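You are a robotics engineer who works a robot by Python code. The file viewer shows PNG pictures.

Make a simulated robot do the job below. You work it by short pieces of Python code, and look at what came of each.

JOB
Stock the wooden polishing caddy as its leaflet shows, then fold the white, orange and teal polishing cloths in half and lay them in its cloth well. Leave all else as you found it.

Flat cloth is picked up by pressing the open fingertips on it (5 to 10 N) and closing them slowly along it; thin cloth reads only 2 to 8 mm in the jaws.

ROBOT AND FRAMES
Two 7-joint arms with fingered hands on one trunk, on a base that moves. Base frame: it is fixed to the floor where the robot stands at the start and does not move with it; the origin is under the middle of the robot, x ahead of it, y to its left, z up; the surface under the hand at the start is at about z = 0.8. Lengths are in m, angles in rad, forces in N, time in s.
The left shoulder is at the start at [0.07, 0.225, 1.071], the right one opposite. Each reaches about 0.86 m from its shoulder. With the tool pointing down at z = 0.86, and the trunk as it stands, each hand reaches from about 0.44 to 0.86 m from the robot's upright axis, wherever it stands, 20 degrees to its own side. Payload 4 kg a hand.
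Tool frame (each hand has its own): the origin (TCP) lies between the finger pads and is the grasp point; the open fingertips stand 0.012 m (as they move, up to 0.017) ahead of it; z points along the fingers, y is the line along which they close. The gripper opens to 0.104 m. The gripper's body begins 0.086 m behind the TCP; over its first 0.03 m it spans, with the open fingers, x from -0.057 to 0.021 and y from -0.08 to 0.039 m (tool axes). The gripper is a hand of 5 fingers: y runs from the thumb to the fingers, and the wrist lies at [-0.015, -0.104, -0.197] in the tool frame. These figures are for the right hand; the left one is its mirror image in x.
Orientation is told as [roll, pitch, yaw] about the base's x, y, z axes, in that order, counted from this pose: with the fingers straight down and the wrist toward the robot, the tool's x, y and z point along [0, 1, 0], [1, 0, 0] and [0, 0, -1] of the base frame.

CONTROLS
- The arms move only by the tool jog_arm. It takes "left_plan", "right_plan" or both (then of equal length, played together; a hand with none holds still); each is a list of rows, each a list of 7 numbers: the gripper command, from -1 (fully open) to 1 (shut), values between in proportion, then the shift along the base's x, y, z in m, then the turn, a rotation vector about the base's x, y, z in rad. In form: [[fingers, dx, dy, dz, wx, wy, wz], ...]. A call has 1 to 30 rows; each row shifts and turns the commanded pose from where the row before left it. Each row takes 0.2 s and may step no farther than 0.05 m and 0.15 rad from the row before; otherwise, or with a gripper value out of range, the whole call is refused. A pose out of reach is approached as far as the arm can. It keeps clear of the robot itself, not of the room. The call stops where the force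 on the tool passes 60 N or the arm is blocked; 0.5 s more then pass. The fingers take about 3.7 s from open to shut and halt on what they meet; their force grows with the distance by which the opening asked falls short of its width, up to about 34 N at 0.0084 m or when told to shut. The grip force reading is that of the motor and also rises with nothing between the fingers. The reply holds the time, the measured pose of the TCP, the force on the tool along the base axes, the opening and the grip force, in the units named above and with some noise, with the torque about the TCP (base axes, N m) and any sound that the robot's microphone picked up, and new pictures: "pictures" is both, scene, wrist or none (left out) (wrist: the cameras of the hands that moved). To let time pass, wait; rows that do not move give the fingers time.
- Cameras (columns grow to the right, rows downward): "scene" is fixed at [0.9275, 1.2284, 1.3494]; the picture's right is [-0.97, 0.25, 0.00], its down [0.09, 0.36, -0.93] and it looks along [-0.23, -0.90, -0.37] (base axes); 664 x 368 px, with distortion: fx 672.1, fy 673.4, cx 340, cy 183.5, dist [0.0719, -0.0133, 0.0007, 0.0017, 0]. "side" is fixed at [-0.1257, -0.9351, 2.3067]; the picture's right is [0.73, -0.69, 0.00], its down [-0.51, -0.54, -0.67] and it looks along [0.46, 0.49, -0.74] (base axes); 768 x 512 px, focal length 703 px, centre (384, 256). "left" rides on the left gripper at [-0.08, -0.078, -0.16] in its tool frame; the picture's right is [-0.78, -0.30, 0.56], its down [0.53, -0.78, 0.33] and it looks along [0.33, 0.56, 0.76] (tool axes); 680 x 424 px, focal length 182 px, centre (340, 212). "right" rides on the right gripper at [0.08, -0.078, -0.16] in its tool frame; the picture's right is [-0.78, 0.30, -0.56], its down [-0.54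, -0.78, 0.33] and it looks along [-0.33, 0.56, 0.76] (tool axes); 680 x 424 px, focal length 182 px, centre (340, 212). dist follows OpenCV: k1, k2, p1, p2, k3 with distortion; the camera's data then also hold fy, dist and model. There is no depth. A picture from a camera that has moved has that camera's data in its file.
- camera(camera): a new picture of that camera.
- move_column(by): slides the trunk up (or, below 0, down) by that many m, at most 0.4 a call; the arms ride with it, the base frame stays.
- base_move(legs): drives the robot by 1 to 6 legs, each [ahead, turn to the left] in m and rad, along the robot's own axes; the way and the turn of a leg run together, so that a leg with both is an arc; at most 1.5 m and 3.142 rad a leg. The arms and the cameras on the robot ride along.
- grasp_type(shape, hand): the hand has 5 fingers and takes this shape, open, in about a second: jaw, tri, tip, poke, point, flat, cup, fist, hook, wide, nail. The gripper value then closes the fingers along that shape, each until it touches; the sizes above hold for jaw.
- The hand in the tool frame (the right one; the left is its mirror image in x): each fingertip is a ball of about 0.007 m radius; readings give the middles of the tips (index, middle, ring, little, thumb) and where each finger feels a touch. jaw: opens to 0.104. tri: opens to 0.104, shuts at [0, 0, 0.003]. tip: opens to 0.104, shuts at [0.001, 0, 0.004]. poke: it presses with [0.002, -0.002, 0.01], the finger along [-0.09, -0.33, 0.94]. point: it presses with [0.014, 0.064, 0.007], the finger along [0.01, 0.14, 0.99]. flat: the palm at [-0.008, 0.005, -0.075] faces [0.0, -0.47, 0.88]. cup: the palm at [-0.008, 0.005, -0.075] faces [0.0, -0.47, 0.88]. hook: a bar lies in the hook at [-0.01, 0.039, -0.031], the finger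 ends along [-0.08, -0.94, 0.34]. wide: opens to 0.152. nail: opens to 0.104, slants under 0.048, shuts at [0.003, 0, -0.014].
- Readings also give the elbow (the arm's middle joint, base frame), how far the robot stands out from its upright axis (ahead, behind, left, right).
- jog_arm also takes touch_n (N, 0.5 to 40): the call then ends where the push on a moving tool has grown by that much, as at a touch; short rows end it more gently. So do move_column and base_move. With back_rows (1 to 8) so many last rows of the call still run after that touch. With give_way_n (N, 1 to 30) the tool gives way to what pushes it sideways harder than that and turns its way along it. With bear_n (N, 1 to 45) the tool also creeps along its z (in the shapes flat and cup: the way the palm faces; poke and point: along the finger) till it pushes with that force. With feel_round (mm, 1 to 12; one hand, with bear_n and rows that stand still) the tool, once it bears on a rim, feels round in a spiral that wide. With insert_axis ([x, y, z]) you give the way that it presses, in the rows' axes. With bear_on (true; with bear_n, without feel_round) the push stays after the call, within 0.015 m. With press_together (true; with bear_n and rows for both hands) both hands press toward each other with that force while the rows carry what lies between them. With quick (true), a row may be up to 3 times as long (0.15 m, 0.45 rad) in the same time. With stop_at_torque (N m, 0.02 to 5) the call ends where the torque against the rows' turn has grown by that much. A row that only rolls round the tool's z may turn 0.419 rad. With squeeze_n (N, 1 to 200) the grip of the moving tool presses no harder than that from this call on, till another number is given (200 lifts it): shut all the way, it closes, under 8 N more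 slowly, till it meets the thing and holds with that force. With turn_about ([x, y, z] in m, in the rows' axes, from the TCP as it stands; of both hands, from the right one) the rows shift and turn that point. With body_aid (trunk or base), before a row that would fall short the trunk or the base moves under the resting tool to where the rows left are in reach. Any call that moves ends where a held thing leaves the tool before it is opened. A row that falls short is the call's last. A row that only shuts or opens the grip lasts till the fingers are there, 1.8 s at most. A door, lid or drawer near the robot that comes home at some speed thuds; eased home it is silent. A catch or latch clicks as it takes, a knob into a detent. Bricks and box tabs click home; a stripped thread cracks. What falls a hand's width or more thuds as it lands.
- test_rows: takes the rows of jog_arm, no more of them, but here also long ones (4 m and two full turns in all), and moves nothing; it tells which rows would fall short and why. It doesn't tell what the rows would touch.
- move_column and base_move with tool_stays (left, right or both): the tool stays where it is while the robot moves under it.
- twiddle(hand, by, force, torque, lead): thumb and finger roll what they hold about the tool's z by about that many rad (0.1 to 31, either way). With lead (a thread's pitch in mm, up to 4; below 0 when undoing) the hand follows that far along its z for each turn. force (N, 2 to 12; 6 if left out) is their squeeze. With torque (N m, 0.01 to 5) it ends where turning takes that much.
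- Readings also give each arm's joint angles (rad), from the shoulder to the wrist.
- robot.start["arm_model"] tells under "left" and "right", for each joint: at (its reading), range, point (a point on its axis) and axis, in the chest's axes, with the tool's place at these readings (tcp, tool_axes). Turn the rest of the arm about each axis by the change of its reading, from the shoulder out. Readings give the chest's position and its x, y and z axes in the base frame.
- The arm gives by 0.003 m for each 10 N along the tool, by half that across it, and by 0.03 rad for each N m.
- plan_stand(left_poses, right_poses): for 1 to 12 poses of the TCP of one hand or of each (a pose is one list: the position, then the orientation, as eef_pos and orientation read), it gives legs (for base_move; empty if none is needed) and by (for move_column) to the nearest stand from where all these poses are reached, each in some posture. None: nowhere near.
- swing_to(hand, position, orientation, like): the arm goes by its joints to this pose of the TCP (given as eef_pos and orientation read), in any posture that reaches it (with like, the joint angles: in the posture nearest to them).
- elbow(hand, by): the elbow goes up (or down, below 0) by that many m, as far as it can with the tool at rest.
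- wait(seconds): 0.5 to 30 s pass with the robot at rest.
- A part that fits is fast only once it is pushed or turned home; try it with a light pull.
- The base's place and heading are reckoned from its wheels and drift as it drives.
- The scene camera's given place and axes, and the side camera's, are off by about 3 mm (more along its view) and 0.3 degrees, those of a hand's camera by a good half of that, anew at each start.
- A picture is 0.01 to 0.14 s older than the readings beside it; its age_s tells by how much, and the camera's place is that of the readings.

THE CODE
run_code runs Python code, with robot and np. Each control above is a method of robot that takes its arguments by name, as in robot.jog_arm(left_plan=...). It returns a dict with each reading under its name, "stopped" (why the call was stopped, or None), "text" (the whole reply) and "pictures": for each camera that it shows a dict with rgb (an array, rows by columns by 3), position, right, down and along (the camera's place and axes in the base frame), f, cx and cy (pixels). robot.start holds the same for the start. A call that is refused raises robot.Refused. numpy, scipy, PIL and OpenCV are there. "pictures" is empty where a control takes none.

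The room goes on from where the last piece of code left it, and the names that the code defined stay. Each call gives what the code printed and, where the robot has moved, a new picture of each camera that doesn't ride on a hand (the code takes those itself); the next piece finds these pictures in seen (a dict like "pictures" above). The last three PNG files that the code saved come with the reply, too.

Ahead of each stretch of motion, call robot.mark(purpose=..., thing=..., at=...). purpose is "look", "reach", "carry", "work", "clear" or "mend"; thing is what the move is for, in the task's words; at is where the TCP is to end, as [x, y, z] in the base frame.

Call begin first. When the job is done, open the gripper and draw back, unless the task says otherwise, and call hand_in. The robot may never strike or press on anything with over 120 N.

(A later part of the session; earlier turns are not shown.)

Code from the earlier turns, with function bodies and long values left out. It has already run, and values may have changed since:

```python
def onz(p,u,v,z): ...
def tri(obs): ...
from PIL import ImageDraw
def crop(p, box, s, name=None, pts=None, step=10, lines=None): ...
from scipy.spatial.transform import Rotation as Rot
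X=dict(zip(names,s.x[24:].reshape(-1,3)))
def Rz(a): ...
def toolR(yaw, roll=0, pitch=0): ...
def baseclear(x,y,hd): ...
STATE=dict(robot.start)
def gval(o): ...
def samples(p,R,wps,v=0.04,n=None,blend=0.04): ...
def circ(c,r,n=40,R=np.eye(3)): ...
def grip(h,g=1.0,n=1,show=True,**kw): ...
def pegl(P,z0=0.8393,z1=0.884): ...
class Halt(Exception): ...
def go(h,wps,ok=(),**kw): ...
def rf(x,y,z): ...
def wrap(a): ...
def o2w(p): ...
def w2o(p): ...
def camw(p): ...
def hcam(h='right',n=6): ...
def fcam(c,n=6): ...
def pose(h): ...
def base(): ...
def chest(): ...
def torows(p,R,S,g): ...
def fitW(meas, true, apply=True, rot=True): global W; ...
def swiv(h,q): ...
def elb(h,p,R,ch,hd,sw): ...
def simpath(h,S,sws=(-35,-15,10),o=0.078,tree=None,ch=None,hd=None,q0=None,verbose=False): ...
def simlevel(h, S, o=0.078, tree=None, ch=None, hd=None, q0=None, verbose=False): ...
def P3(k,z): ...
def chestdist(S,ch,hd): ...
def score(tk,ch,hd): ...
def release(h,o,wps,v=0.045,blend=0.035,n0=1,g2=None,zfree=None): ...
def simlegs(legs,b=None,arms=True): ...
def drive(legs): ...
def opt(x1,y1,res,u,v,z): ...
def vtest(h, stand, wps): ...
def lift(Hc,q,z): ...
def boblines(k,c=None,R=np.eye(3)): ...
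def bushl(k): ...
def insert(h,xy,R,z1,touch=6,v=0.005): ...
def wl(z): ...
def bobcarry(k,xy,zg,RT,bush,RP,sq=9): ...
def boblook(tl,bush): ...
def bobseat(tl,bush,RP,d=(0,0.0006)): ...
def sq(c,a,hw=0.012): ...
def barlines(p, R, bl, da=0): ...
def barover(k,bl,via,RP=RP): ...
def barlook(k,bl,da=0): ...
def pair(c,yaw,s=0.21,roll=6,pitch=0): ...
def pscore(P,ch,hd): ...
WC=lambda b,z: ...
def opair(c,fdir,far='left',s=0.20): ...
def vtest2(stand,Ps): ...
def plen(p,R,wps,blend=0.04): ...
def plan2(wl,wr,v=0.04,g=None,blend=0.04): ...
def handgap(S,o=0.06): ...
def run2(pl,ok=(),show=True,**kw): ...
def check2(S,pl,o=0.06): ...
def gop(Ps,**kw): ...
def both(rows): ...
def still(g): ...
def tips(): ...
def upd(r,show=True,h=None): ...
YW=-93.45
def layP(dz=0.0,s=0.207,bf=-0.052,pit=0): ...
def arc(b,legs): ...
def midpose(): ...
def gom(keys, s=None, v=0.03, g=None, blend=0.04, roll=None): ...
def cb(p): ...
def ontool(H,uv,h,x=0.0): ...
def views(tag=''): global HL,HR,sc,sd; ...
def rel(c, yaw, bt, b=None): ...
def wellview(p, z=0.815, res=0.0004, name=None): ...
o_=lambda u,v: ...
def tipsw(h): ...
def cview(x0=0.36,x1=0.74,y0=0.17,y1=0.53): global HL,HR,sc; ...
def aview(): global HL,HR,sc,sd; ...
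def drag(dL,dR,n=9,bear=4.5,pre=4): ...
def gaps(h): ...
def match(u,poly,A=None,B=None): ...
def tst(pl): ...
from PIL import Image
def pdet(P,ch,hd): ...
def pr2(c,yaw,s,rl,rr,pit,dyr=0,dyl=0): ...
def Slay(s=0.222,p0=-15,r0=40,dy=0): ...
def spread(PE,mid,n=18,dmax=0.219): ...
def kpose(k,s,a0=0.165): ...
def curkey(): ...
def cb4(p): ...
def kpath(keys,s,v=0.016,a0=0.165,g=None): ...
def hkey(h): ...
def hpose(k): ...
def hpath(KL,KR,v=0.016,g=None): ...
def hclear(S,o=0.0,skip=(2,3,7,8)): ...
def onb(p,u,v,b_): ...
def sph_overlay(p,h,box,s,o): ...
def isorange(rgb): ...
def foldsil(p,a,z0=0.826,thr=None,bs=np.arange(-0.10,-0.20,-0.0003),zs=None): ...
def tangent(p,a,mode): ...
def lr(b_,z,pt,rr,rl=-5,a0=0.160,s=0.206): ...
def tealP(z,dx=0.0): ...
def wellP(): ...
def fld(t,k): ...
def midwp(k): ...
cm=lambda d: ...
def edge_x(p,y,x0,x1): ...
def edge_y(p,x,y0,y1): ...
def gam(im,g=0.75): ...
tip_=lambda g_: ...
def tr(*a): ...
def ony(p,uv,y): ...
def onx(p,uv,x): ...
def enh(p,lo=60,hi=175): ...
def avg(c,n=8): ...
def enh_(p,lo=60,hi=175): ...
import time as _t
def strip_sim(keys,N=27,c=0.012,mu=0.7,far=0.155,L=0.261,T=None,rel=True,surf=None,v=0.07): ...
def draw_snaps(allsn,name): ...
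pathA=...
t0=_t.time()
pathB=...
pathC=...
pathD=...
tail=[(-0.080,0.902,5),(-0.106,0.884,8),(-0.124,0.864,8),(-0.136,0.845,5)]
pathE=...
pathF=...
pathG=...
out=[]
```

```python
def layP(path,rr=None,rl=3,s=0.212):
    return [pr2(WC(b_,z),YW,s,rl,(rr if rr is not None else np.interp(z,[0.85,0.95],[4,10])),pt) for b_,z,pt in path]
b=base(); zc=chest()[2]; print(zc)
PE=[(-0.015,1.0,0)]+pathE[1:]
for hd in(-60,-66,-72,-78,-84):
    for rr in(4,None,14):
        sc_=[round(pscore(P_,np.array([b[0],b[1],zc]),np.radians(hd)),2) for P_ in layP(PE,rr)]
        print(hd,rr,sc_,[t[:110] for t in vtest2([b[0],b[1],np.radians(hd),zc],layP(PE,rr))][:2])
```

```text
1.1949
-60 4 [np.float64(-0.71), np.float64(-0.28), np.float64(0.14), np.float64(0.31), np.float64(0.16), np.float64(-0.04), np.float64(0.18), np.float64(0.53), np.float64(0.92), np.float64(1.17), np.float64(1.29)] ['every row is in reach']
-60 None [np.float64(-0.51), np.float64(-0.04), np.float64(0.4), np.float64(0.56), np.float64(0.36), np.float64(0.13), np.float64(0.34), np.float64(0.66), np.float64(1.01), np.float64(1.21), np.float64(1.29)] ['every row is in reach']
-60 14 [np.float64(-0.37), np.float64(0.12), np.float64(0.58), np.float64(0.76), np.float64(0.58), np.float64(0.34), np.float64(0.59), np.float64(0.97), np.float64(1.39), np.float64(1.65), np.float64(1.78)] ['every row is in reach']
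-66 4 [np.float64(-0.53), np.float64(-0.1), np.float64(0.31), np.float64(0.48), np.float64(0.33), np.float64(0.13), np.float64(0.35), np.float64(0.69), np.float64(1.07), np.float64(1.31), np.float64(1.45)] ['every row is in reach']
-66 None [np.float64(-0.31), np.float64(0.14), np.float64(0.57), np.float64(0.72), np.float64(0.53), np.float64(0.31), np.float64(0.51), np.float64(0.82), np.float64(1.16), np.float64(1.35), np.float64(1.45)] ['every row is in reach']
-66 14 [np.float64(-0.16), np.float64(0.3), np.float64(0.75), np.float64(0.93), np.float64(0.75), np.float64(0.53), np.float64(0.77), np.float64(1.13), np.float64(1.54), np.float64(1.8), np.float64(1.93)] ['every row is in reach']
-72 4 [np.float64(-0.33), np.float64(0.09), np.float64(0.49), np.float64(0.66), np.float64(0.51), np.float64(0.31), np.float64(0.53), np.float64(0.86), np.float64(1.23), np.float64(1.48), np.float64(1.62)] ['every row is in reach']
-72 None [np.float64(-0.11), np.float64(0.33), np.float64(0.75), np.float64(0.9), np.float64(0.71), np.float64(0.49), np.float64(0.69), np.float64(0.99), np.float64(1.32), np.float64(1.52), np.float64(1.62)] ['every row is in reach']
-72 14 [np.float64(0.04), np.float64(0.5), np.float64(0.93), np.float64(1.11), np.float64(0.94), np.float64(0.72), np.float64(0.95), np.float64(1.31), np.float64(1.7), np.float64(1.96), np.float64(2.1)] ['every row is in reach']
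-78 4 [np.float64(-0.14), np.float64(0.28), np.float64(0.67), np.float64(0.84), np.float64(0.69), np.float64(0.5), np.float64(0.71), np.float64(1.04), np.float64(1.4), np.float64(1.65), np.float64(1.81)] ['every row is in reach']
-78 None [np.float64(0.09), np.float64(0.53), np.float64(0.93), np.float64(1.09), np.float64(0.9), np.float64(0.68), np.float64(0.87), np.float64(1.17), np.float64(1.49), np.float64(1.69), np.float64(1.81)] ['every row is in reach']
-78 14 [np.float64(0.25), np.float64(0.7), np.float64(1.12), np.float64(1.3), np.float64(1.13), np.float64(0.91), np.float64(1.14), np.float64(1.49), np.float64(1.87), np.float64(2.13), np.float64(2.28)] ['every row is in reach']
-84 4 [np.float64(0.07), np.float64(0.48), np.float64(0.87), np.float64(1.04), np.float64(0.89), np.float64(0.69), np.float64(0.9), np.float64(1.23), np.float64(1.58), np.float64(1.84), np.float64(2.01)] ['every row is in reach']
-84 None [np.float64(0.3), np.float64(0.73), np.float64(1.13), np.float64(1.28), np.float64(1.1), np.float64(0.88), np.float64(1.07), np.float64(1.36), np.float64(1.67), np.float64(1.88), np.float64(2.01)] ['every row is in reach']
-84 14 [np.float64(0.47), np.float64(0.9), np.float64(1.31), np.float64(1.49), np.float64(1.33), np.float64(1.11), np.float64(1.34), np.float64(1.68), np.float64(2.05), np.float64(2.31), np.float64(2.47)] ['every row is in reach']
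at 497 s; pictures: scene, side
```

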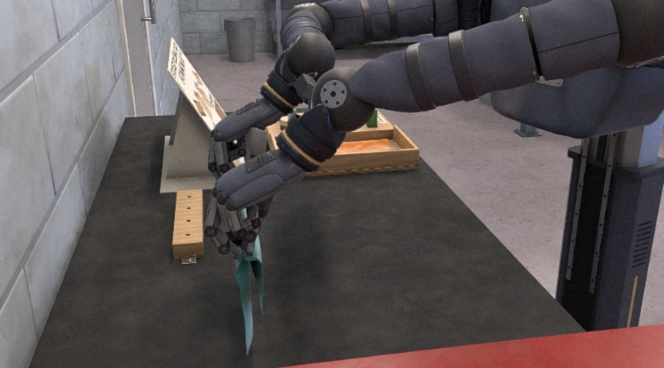

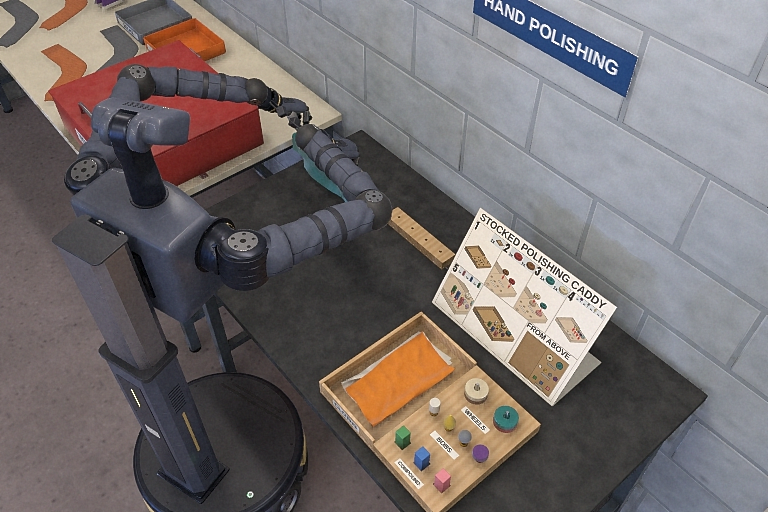

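```python
for back in(0,0.04):
  for hd in(-78,-82,-86):
    h_=np.radians(hd); st=[b[0]-back*np.cos(h_),b[1]-back*np.sin(h_),h_,zc]
    sc_=[float(round(pscore(P_,np.array([st[0],st[1],zc]),h_),2)) for P_ in layP(PE)]
    print(back,hd,min(sc_),sc_[-1],[t[:110] for t in vtest2(st,layP(PE+[(-0.16,0.93,3)]))][:2],np.round(baseclear(*st[:3]),3), rel(WC(-0.015,1.0),YW,np.array(st[:3])))
print(STATE['left_joint angles'],STATE['right_joint angles'])
print({h:[j['range'] for j in robot.start['arm_model'][h]['joints']] if 'joints' in robot.start['arm_model'][h] else list(robot.start['arm_model'][h].keys()) for h in('left','right')})
```

```text
0 -78 0.09 1.81 ['every row is in reach'] [0.107 0.095] (array([0.57729129, 0.53496106, 1.        ]), np.float64(-0.6235307895857716))
0 -82 0.23 1.94 ['every row is in reach'] [0.107 0.086] (array([0.55204455, 0.5596796 , 1.        ]), np.float64(3.3764692104142426))
0 -86 0.37 1.99 ['every row is in reach'] [0.107 0.079] (array([0.52513503, 0.5825768 , 1.        ]), np.float64(7.376469210414243))
0.04 -78 0.42 1.96 ['every row is in reach'] [0.08  0.105] (array([0.61595951, 0.54519676, 1.        ]), np.float64(-0.6235307895857716))
0.04 -82 0.56 1.63 ['every row is in reach'] [0.078 0.094] (array([0.59071276, 0.56991529, 1.        ]), np.float64(3.3764692104142426))
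0.04 -86 0.69 1.32 ['every row is in reach'] [0.076 0.084] (array([0.56380324, 0.59281249, 1.        ]), np.float64(7.376469210414243))
[1.796, 0.489, -2.066, 1.342, 1.426, -0.595, 0.726] [1.433, 0.452, -1.499, 1.641, 0.724, -1.506, 1.545]
{'left': ['at', 'range', 'point', 'axis', 'slides', 'tcp', 'tool_axes'], 'right': ['at', 'range', 'point', 'axis', 'slides', 'tcp', 'tool_axes']}
at 497 s; pictures: scene, side
```

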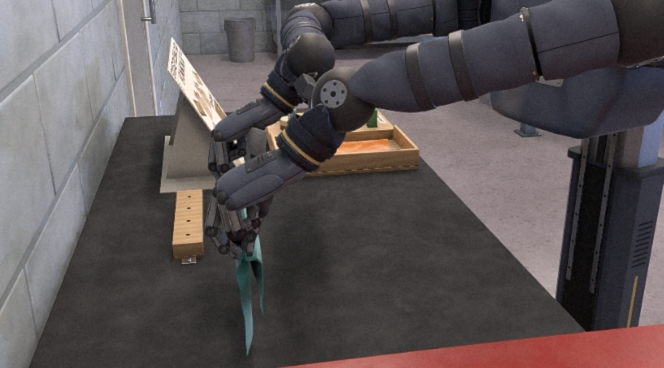

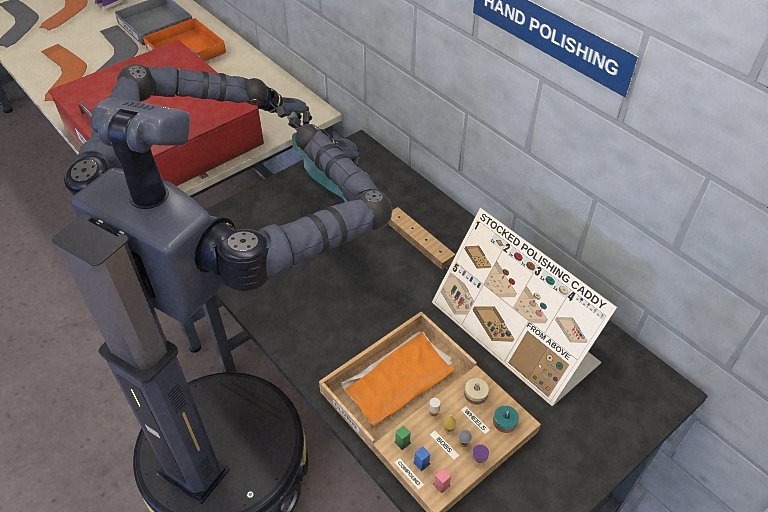

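```python
legs=[[0,np.radians(-52)],[-0.04,np.radians(-43)]]
bt=simlegs(legs); print(rel(WC(-0.015,1.0),YW,bt))
c0,Rc,s0=midpose(); print(c0,s0)
KL=[(0.63,0.52,1.0)]
def gom2(keys,s,rl,rr,v=0.03,g=1.0,blend=0.04):
    c0,Rc,s0=midpose()
    wps=[(np.array(k[0],float),toolR(k[1],0,k[2]))+tuple(k[3:]) for k in keys]
    Sc=samples(c0,Rc,wps,v,blend=blend); n=len(Sc); S={}
    Pn=pr2((0,0,0),0,s,rl,rr,0); Rn=toolR(0,0,0)
    for h in('left','right'):
        p,R=pose(h); o0=Rc.T@(p-c0); Q0=Rc.T@R; o1=Rn.T@Pn[h][0]; Q1=Rn.T@Pn[h][1]
        rv=Rot.from_matrix(Q0.T@Q1).as_rotvec(); S[h]=[]
        for i,(c,Rm) in enumerate(Sc):
            t=min(1,(i+1)/max(n*0.7,1))
            S[h].append((c+Rm@(o0+(o1-o0)*t),Rm@Q0@Rot.from_rotvec(rv*t).as_matrix()))
    return S,{h+'_plan':torows(*pose(h),S[h],g) for h in S}
S,pl=gom2([((0.74,0.43,0.992),-2,-4),((0.615,0.525,1.0),0,-2)],0.211,4,10,v=0.022)
ok=check2(S,pl,0.0)
print(np.round([np.linalg.norm(a_[0]-c_[0]) for a_,c_ in zip(S['left'],S['right'])],4))
```

```text
[0.211 0.186] -37.2
   [0.19  0.219] -80.2
base 0.092 column 0.112 arms 0.013
(array([0.59526256, 0.57175542, 1.        ]), np.float64(1.550000000000125))
[0.84981151 0.36516007 0.9712    ] 0.21226919230071992
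15 rows ['every row is in reach'] gap 0.023
sw -20 hand 0.053 (sph 2,row 14) arm 0.094 (sph 21,row 6) jm 0.48 (j4,row 14) err 0.0000 D 0.37..0.52
sw -20 hand 0.170 (sph 2,row 0) arm 0.235 (sph 21,row 0) jm 0.04 (j6,row 14) err 0.0000 D 0.41..0.46
[0.2121 0.212  0.2119 0.2118 0.2117 0.2115 0.2114 0.2113 0.2112 0.2111 0.211  0.211  0.211  0.211  0.211 ]
at 497 s; pictures: scene, side
```

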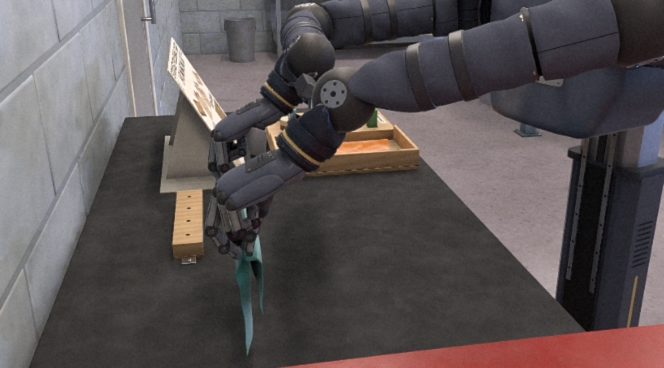

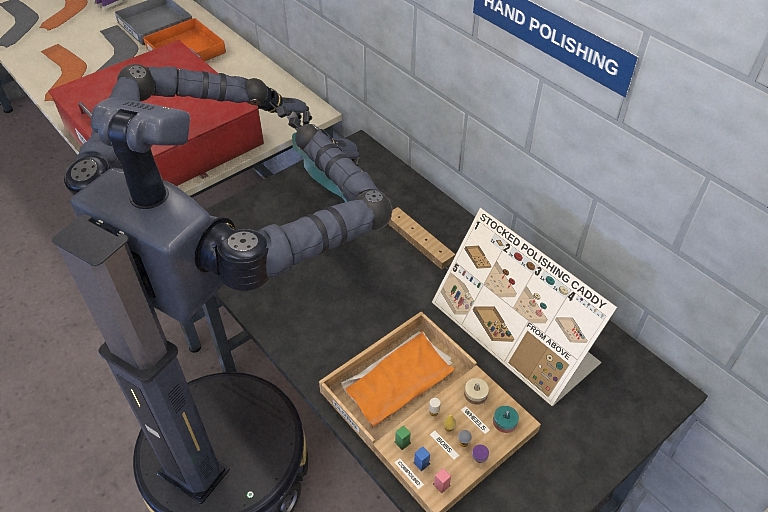

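```python
for pt,rr in[(-6,10),(3,10),(0,14),(3,14),(-6,14)]:
    print(pt,rr); S,pl=gom2([((0.74,0.43,0.99),-2,(pt-5)/2),((0.62,0.525,0.997),0,pt)],0.211,4,rr,v=0.022)
    simpath('right',S['right'],sws=(-20,0),o=0.0)
print(robot.start['arm_model']['right']['range'])
```

```text
-6 10
sw -20 hand 0.170 (sph 2,row 0) arm 0.235 (sph 21,row 0) jm 0.03 (j6,row 14) err 0.0000 D 0.41..0.46
sw 0 hand 0.170 (sph 2,row 0) arm 0.259 (sph 21,row 0) jm 0.20 (j6,row 14) err 0.0000 D 0.41..0.46
3 10
sw -20 hand 0.170 (sph 2,row 0) arm 0.235 (sph 21,row 0) jm 0.09 (j6,row 14) err 0.0000 D 0.42..0.46
sw 0 hand 0.170 (sph 2,row 0) arm 0.259 (sph 21,row 0) jm 0.30 (j6,row 14) err 0.0000 D 0.42..0.46
0 14
sw -20 hand 0.169 (sph 2,row 0) arm 0.234 (sph 21,row 0) jm 0.12 (j6,row 14) err 0.0000 D 0.40..0.46
sw 0 hand 0.169 (sph 2,row 0) arm 0.258 (sph 21,row 0) jm 0.31 (j6,row 14) err 0.0000 D 0.40..0.46
3 14
sw -20 hand 0.169 (sph 2,row 0) arm 0.234 (sph 21,row 0) jm 0.14 (j6,row 14) err 0.0000 D 0.41..0.46
sw 0 hand 0.169 (sph 2,row 0) arm 0.258 (sph 21,row 0) jm 0.35 (j6,row 14) err 0.0000 D 0.41..0.46
-6 14
sw -20 hand 0.169 (sph 2,row 0) arm 0.234 (sph 21,row 0) jm 0.07 (j6,row 14) err 0.0000 D 0.40..0.46
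sw 0 hand 0.169 (sph 2,row 0) arm 0.258 (sph 21,row 0) jm 0.25 (j6,row 14) err 0.0000 D 0.40..0.46
[[-1.15192, 2.96706], [-0.40143, 2.56563], [-2.56563, 2.56563], [0.03491, 2.51327], [-2.86234, 2.86234], [-2.00713, 2.00713], [-3.00197, 3.00197]]
at 497 s; pictures: none, as the robot has not moved
```

```python
S,pl=gom2([((0.74,0.43,0.992),-2,-2),((0.62,0.525,1.0),0,2)],0.211,4,12,v=0.022)
ok=check2(S,pl,0.0); assert ok
robot.mark(purpose="carry",thing="teal polishing cloth (to the cloth well)",at=[float(v) for v in w2o(WC(-0.015,1.0))])
r=run2(pl)
for h in('left','right'): print(h,gaps(h),np.round(pose(h)[0],4),STATE[h+'_joint angles'])
bt=simlegs(legs)
HL=hcam('left'); HR=hcam('right'); sc=fcam('scene'); sd=fcam('side')
Image.fromarray(np.vstack([HL['rgb'],HR['rgb']])).resize((1020,1272),Image.BICUBIC).save('c.png')
crop(sc,(320,150,520,368),4,'a.png',step=20); crop(sd,(160,100,340,280),5,'b.png',step=20)
```

```text
15 rows ['every row is in reach'] gap 0.024
sw -20 hand 0.053 (sph 2,row 14) arm 0.098 (sph 21,row 6) jm 0.54 (j4,row 14) err 0.0000 D 0.39..0.52
sw -20 hand 0.170 (sph 2,row 0) arm 0.235 (sph 21,row 0) jm 0.11 (j6,row 14) err 0.0000 D 0.41..0.46
left pos [0.6197 0.6307 0.9994] ori [-4.   2.  -0.1] F [0.2, -2.0, -1.2] open 0.0 grip 20.3
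right pos [0.6196 0.4198 1.0004] ori [11.7  1.9 -0.2] F [0.5, 1.5, -0.4] open 0.0 grip 20.1
t 500.4 stopped: None []
left (array([0.0153, 0.0148]), 20.3, 0.0) [0.6197 0.6307 0.9994] [2.066, 1.328, -2.133, 1.976, 1.454, -0.864, 0.456]
right (array([0.0165, 0.0175]), 20.1, 0.0) [0.6196 0.4198 1.0004] [1.503, 0.012, -1.522, 1.82, 0.88, -1.754, 2.059]
   [0.211 0.186] -37.2
   [0.19  0.219] -80.2
base 0.092 column 0.112 arms 0.059
at 502 s; pictures: scene, side, c.png, a.png, b.png
```

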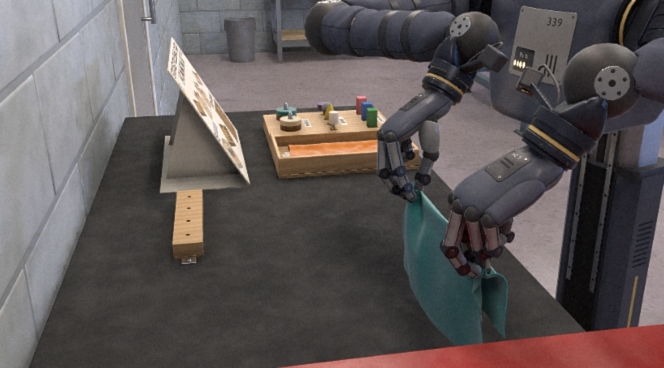

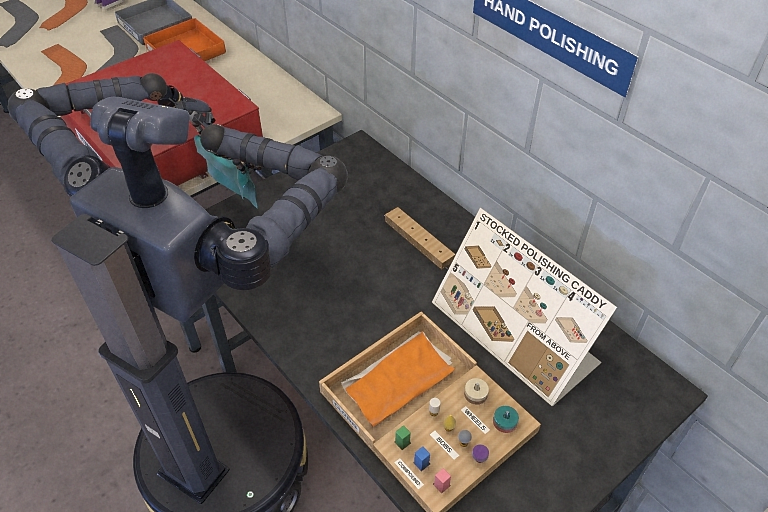

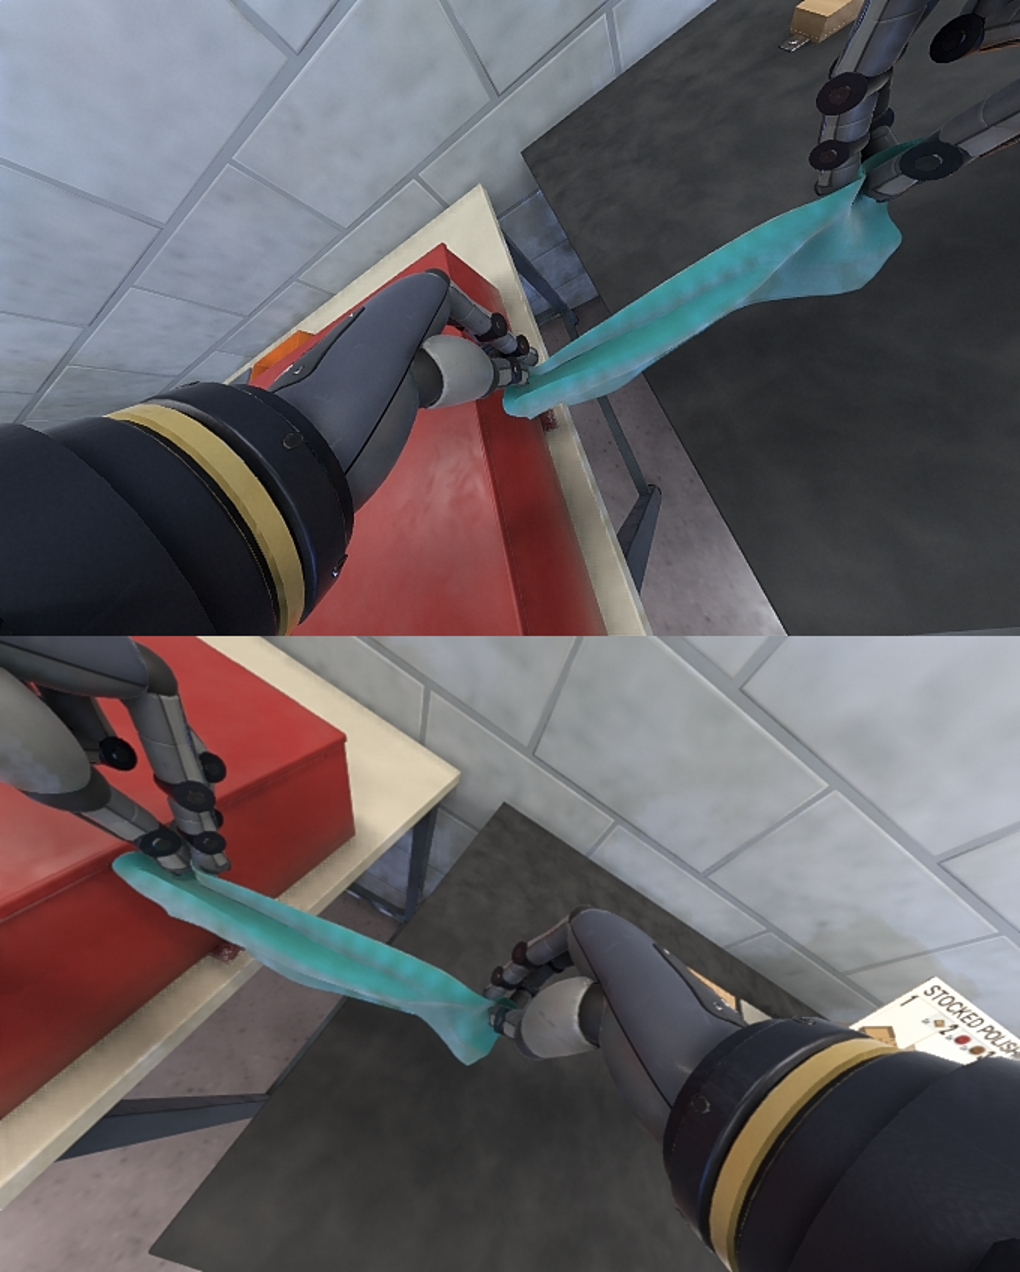

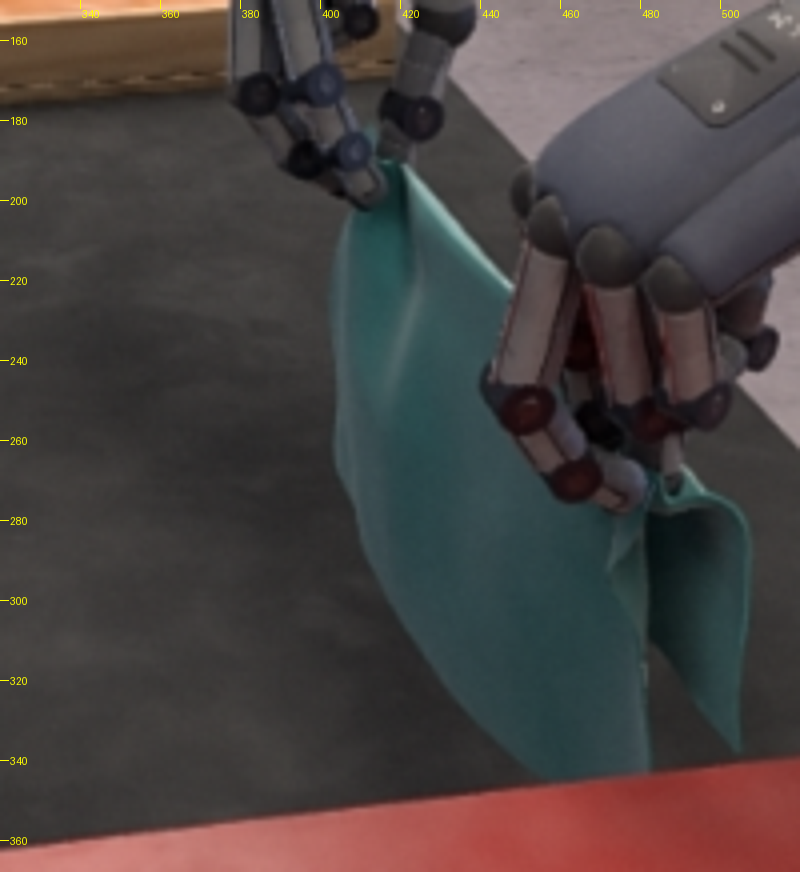

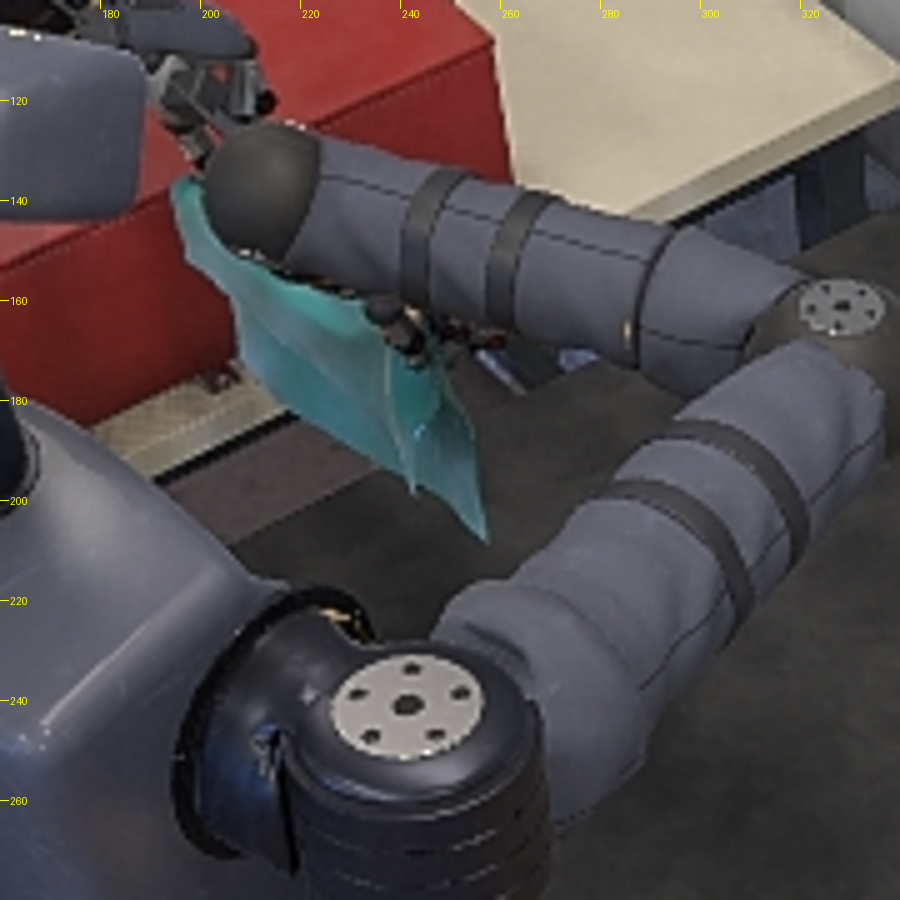

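```python
for nm,o in[('nearR',[(sd,(242.5,198.5)),(HL,(600,159)),(HR,(312,287))]),('nearR2',[(sd,(242.5,198.5)),(HL,(576,191)),(HR,(312,287))]),('farR',[(sd,(257.5,208.5)),(sc,(404,265))]),('farR2',[(sd,(257.5,208.5)),(HL,(576,191))]),('nearL',[(sc,(504.5,338)),(sd,(198,152)),(HL,(353,279)),(HR,(112,186))])]:
    B_,e=tri(o); print(nm,np.round(B_,3),e)
crop(HL,(480,80,630,230),7,'a.png',step=10); crop(HR,(240,210,350,300),10,'b.png',step=10); crop(enh_(sd,30,150),(190,130,270,215),12,'c.png',step=10)
```

```text
nearR [0.588 0.408 0.942] [[0.1, -6.4], [-3.2, 15.1], [7.1, -1.9]]
nearR2 [0.586 0.411 0.915] [[0.5, 0.2], [1.4, -0.5], [-0.7, -0.2]]
farR [0.615 0.389 0.872] [[0.3, -0.1], [0.1, 0.0]]
farR2 [0.598 0.387 0.875] [[-4.1, 2.6], [-2.6, -4.6]]
nearL [0.602 0.666 0.926] [[-0.1, 0.0], [-0.7, -0.3], [0.2, 0.1], [0.7, -0.2]]
at 502 s; pictures: a.png, b.png, c.png
```

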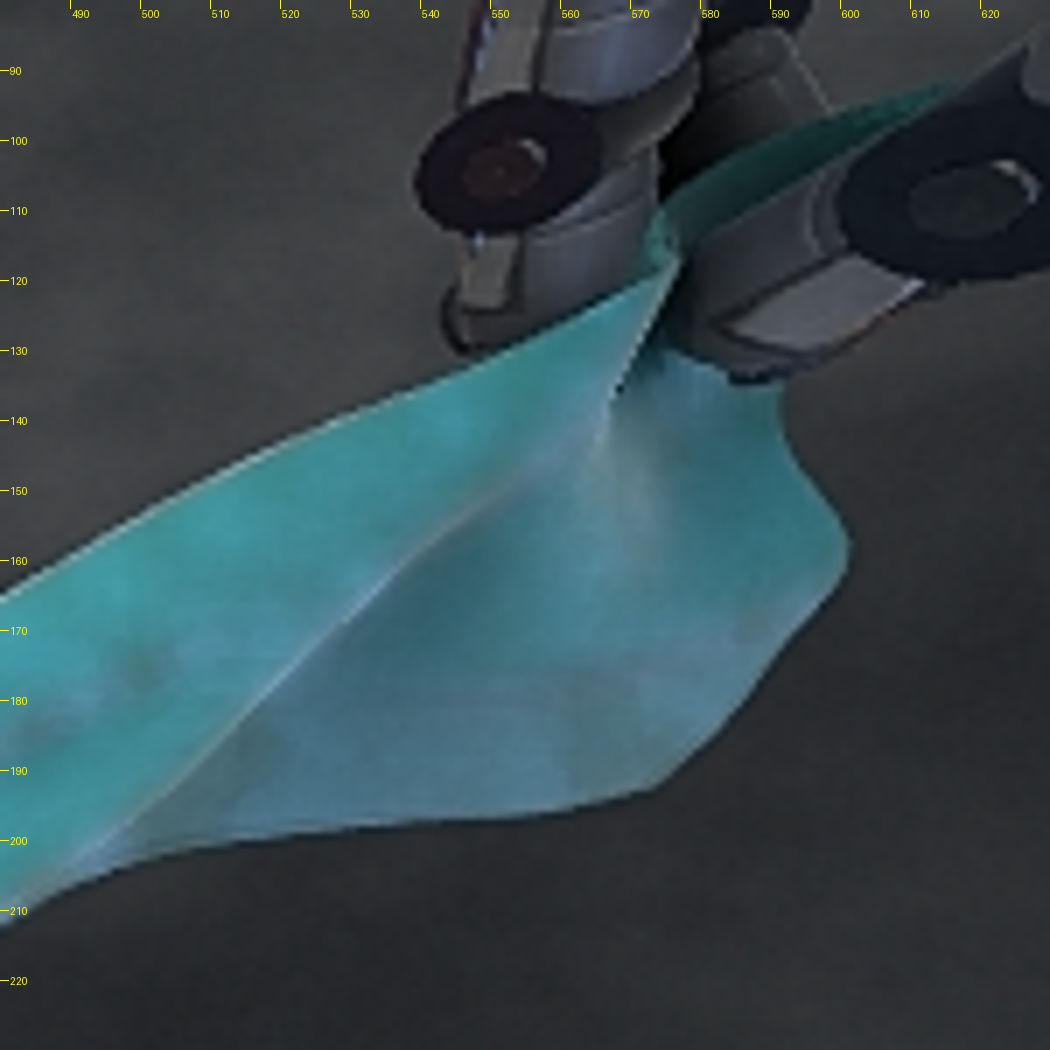

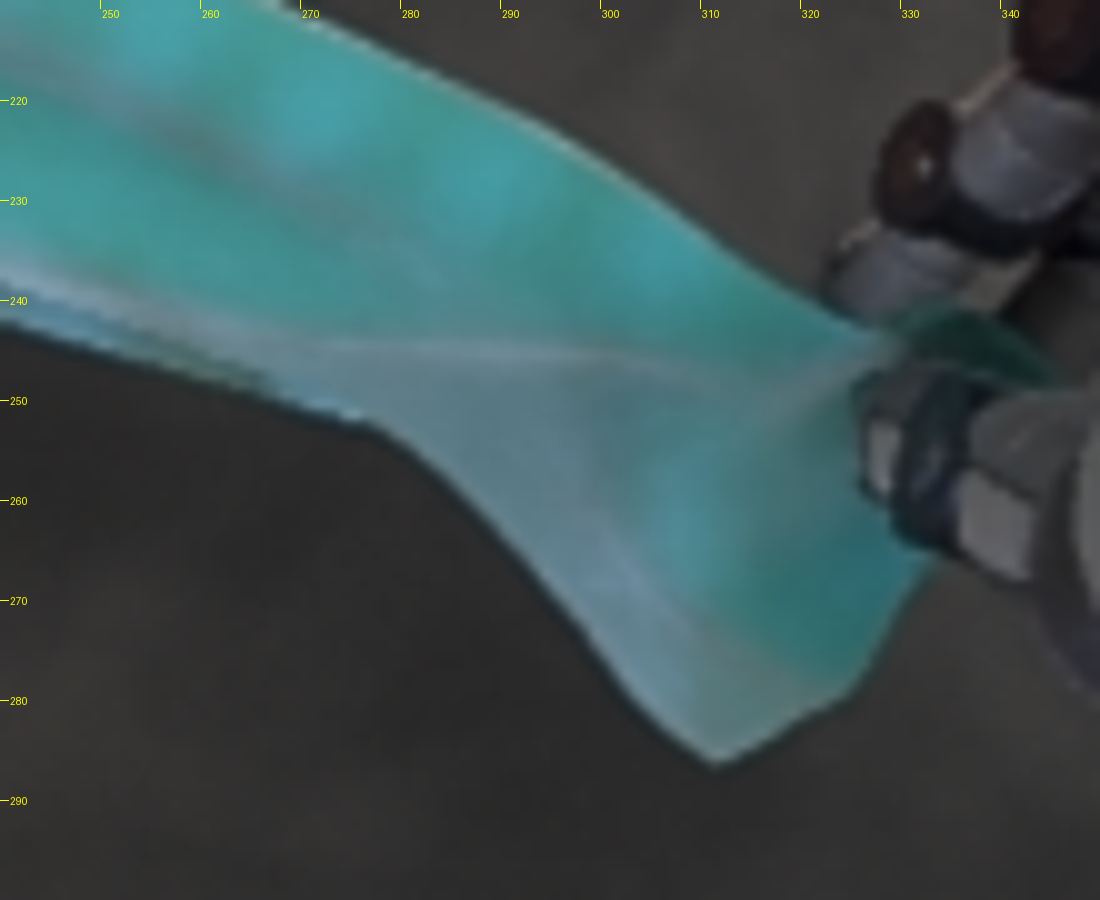

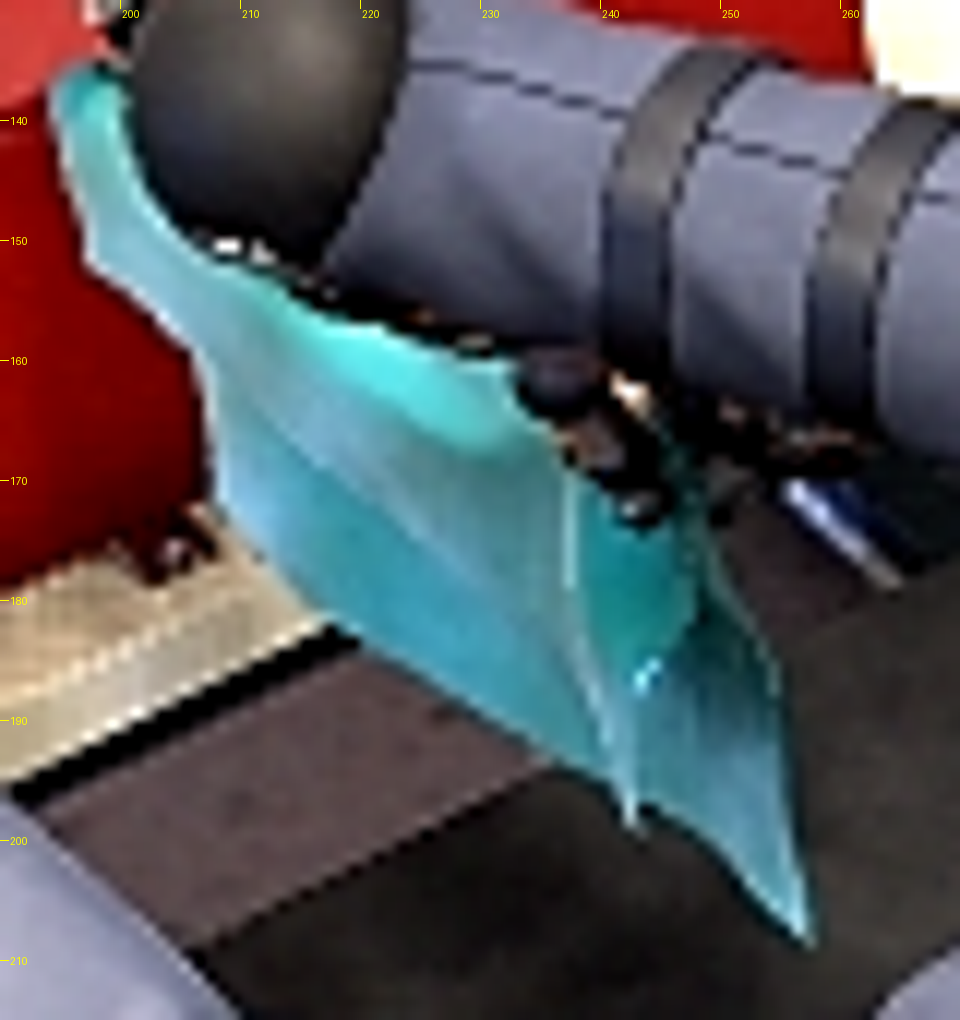

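```python
legs=[[0,np.radians(-50)],[-0.042,np.radians(-42)]]
bt=simlegs(legs); b=base(); c0,_,_=midpose()
print(cb(Rz(bt[2]-b[2])@(c0-np.r_[b[:2],0])+np.r_[bt[:2],0]))
r=drive(legs)
for h in('left','right'): print(h,gaps(h),np.round(hkey(h),4))
HL=hcam('left'); HR=hcam('right'); sc=fcam('scene'); sd=fcam('side')
LM=['cFL','cNL','cFR','lW','lB','lC']
crop(HL,(0,0,680,424),2,'a.png',pts=np.array([X[k] for k in LM]),step=40); crop(HR,(0,0,680,424),2,'b.png',pts=np.array([X[k] for k in LM]),step=40)
crop(sc,(240,0,450,200),5,'c.png',step=20,pts=np.vstack([tipsw('left'),tipsw('right')]))
```

```text
[0.211 0.186] -35.2
   [0.188 0.22 ] -77.2
base 0.093 column 0.121 arms 0.058
[ 0.137 -0.02   1.   ]
stopped None base [0.192 0.218] -79.4
left (array([0.0143, 0.0126]), 20.2, 0.0) [ 0.2296 -0.0383  0.9993 -0.9866 -4.0107  2.0054]
right (array([0.0169, 0.0155]), 19.7, 0.0) [ 0.0178 -0.0351  1.0004 -1.1012 11.6883  1.8908]
at 508 s; pictures: scene, side, a.png, b.png, c.png
```

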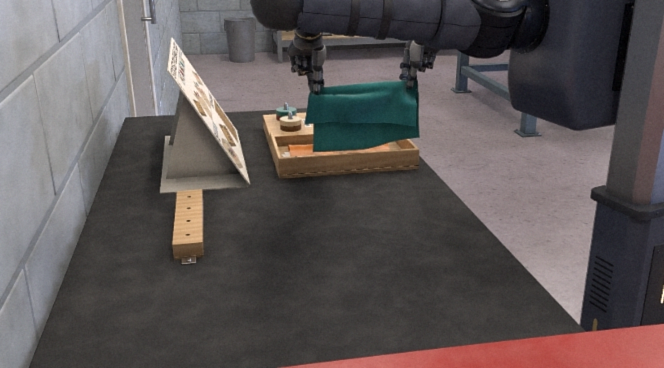

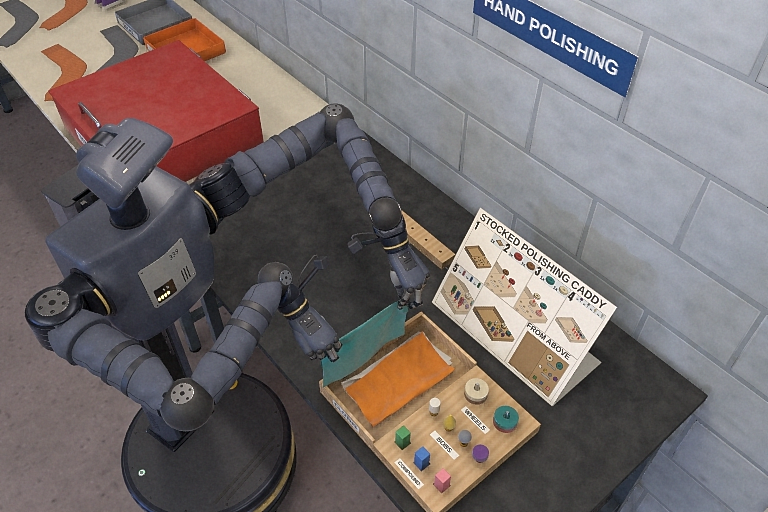

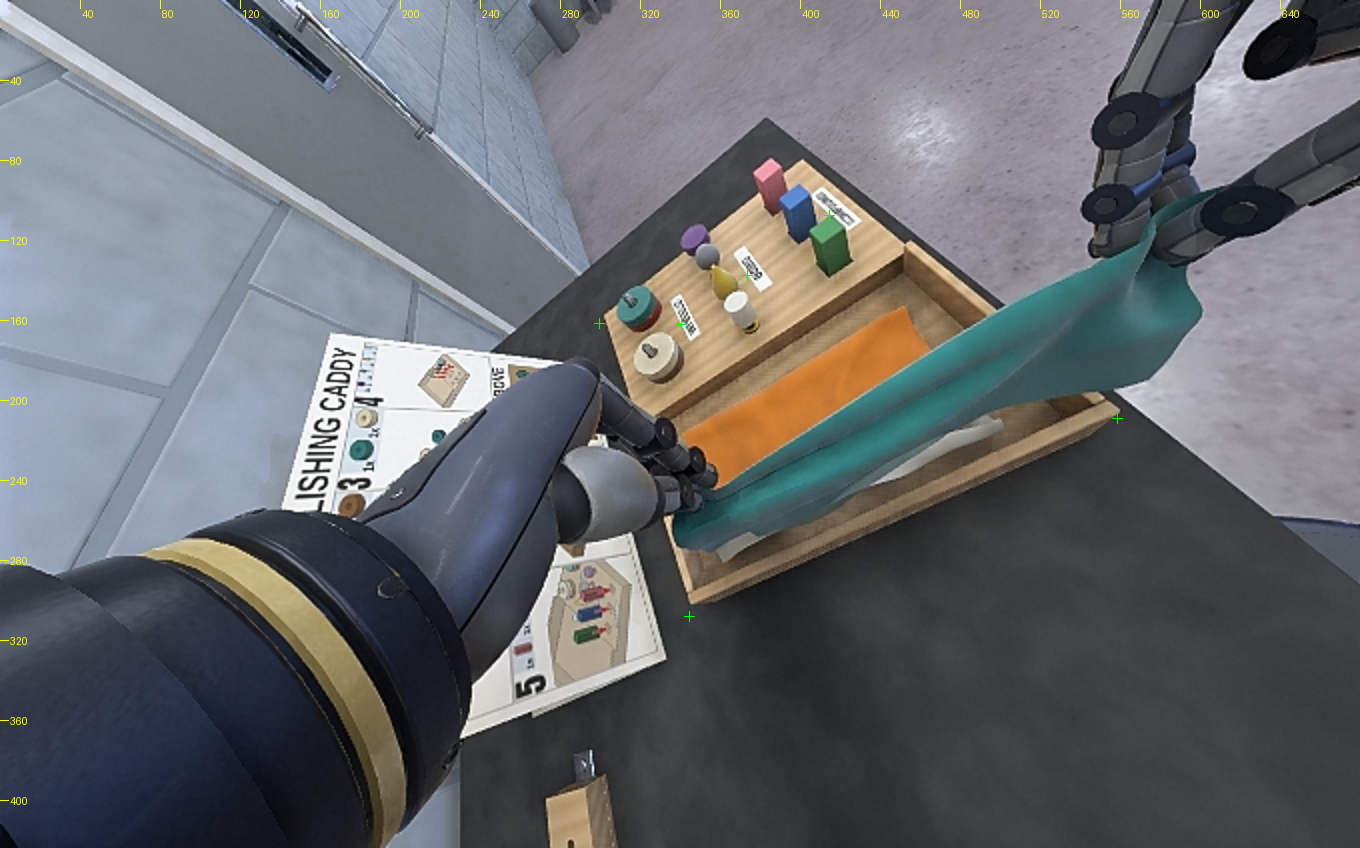

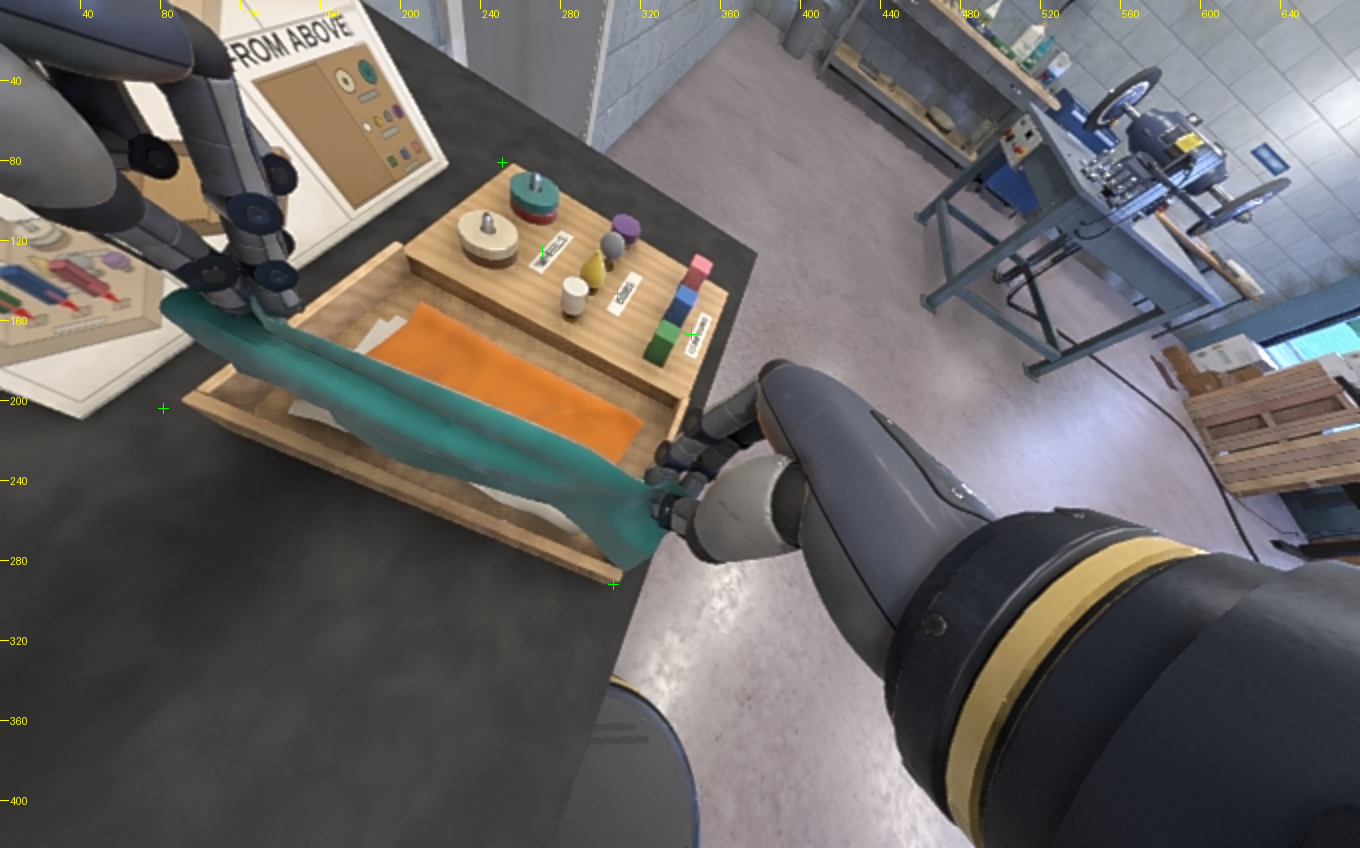

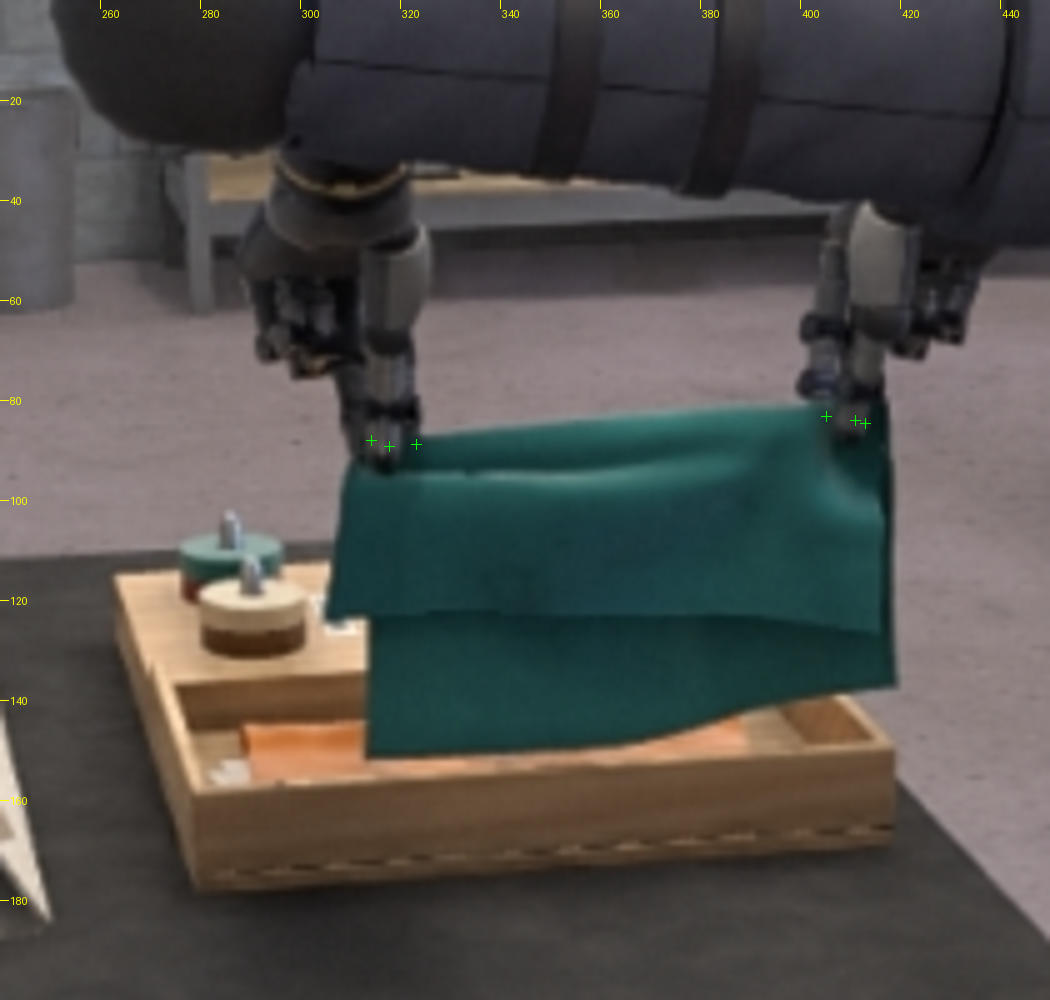

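```python
obs={'cFL':[(HL,(345.5,302)),(HR,(91,199.5))],'cNL':[(HL,(560,205)),(HR,(310,291))],'cFR':[(HL,(302.5,158)),(HR,(256,82))],
     'lW':[(HL,(343,158.5)),(HR,(275.5,125.5))],'lB':[(HL,(377,134.5)),(HR,(312.5,147))],'lC':[(HL,(418.5,104)),(HR,(349,167.5))]}
M_=[];T_=[]
for k,o in obs.items():
    for p,uv in o:
        q=np.array(onz(p,uv[0],uv[1],X[k][2])).ravel(); M_.append(q); T_.append(X[k]); print(k,np.round((q-X[k])*1000,1))
e=fitW(M_,T_,apply=False); print(np.round(e*1000,1).tolist())
im=Image.new('RGB',(1440,960))
for j,p in enumerate((HL,HR)):
    for i,k in enumerate(obs):
        u,v=obs[k][j][1]; box=(int(u)-15,int(v)-15,int(u)+15,int(v)+15); c=crop(p,box,8,step=10); d=ImageDraw.Draw(c); x,y=(u-box[0])*8,(v-box[1])*8; d.ellipse([x-3,y-3,x+3,y+3],outline='red'); im.paste(c,(i*240,j*240))
im.crop((0,0,1440,480)).save('a.png')
```

```text
cFL [-5.2 -8.2  0. ]
cFL [-3.2 -9.4  0. ]
cNL [-4.6 -3.4  0. ]
cNL [-4.3 -3.2  0. ]
cFR [-12.1  -5.2   0. ]
cFR [-8.9 -7.2  0. ]
lW [-10.3  -4.8   0. ]
lW [-7.  -7.1  0. ]
lB [-10.6  -1.8   0. ]
lB [-8.6 -4.4  0. ]
lC [-11.3  -1.9   0. ]
lC [-7.9 -4.   0. ]
drift deg 0.87 shift mm [7.8 5.1] resid mm 2.4
[[-0.6, -0.5], [1.5, -1.7], [-0.3, -0.7], [-0.0, -0.5], [-1.3, 2.0], [2.0, 0.1], [-1.1, 0.9], [2.2, -1.3], [-1.6, 2.4], [0.5, -0.1], [-2.4, 0.7], [1.1, -1.3]]
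at 508 s; pictures: a.png
```

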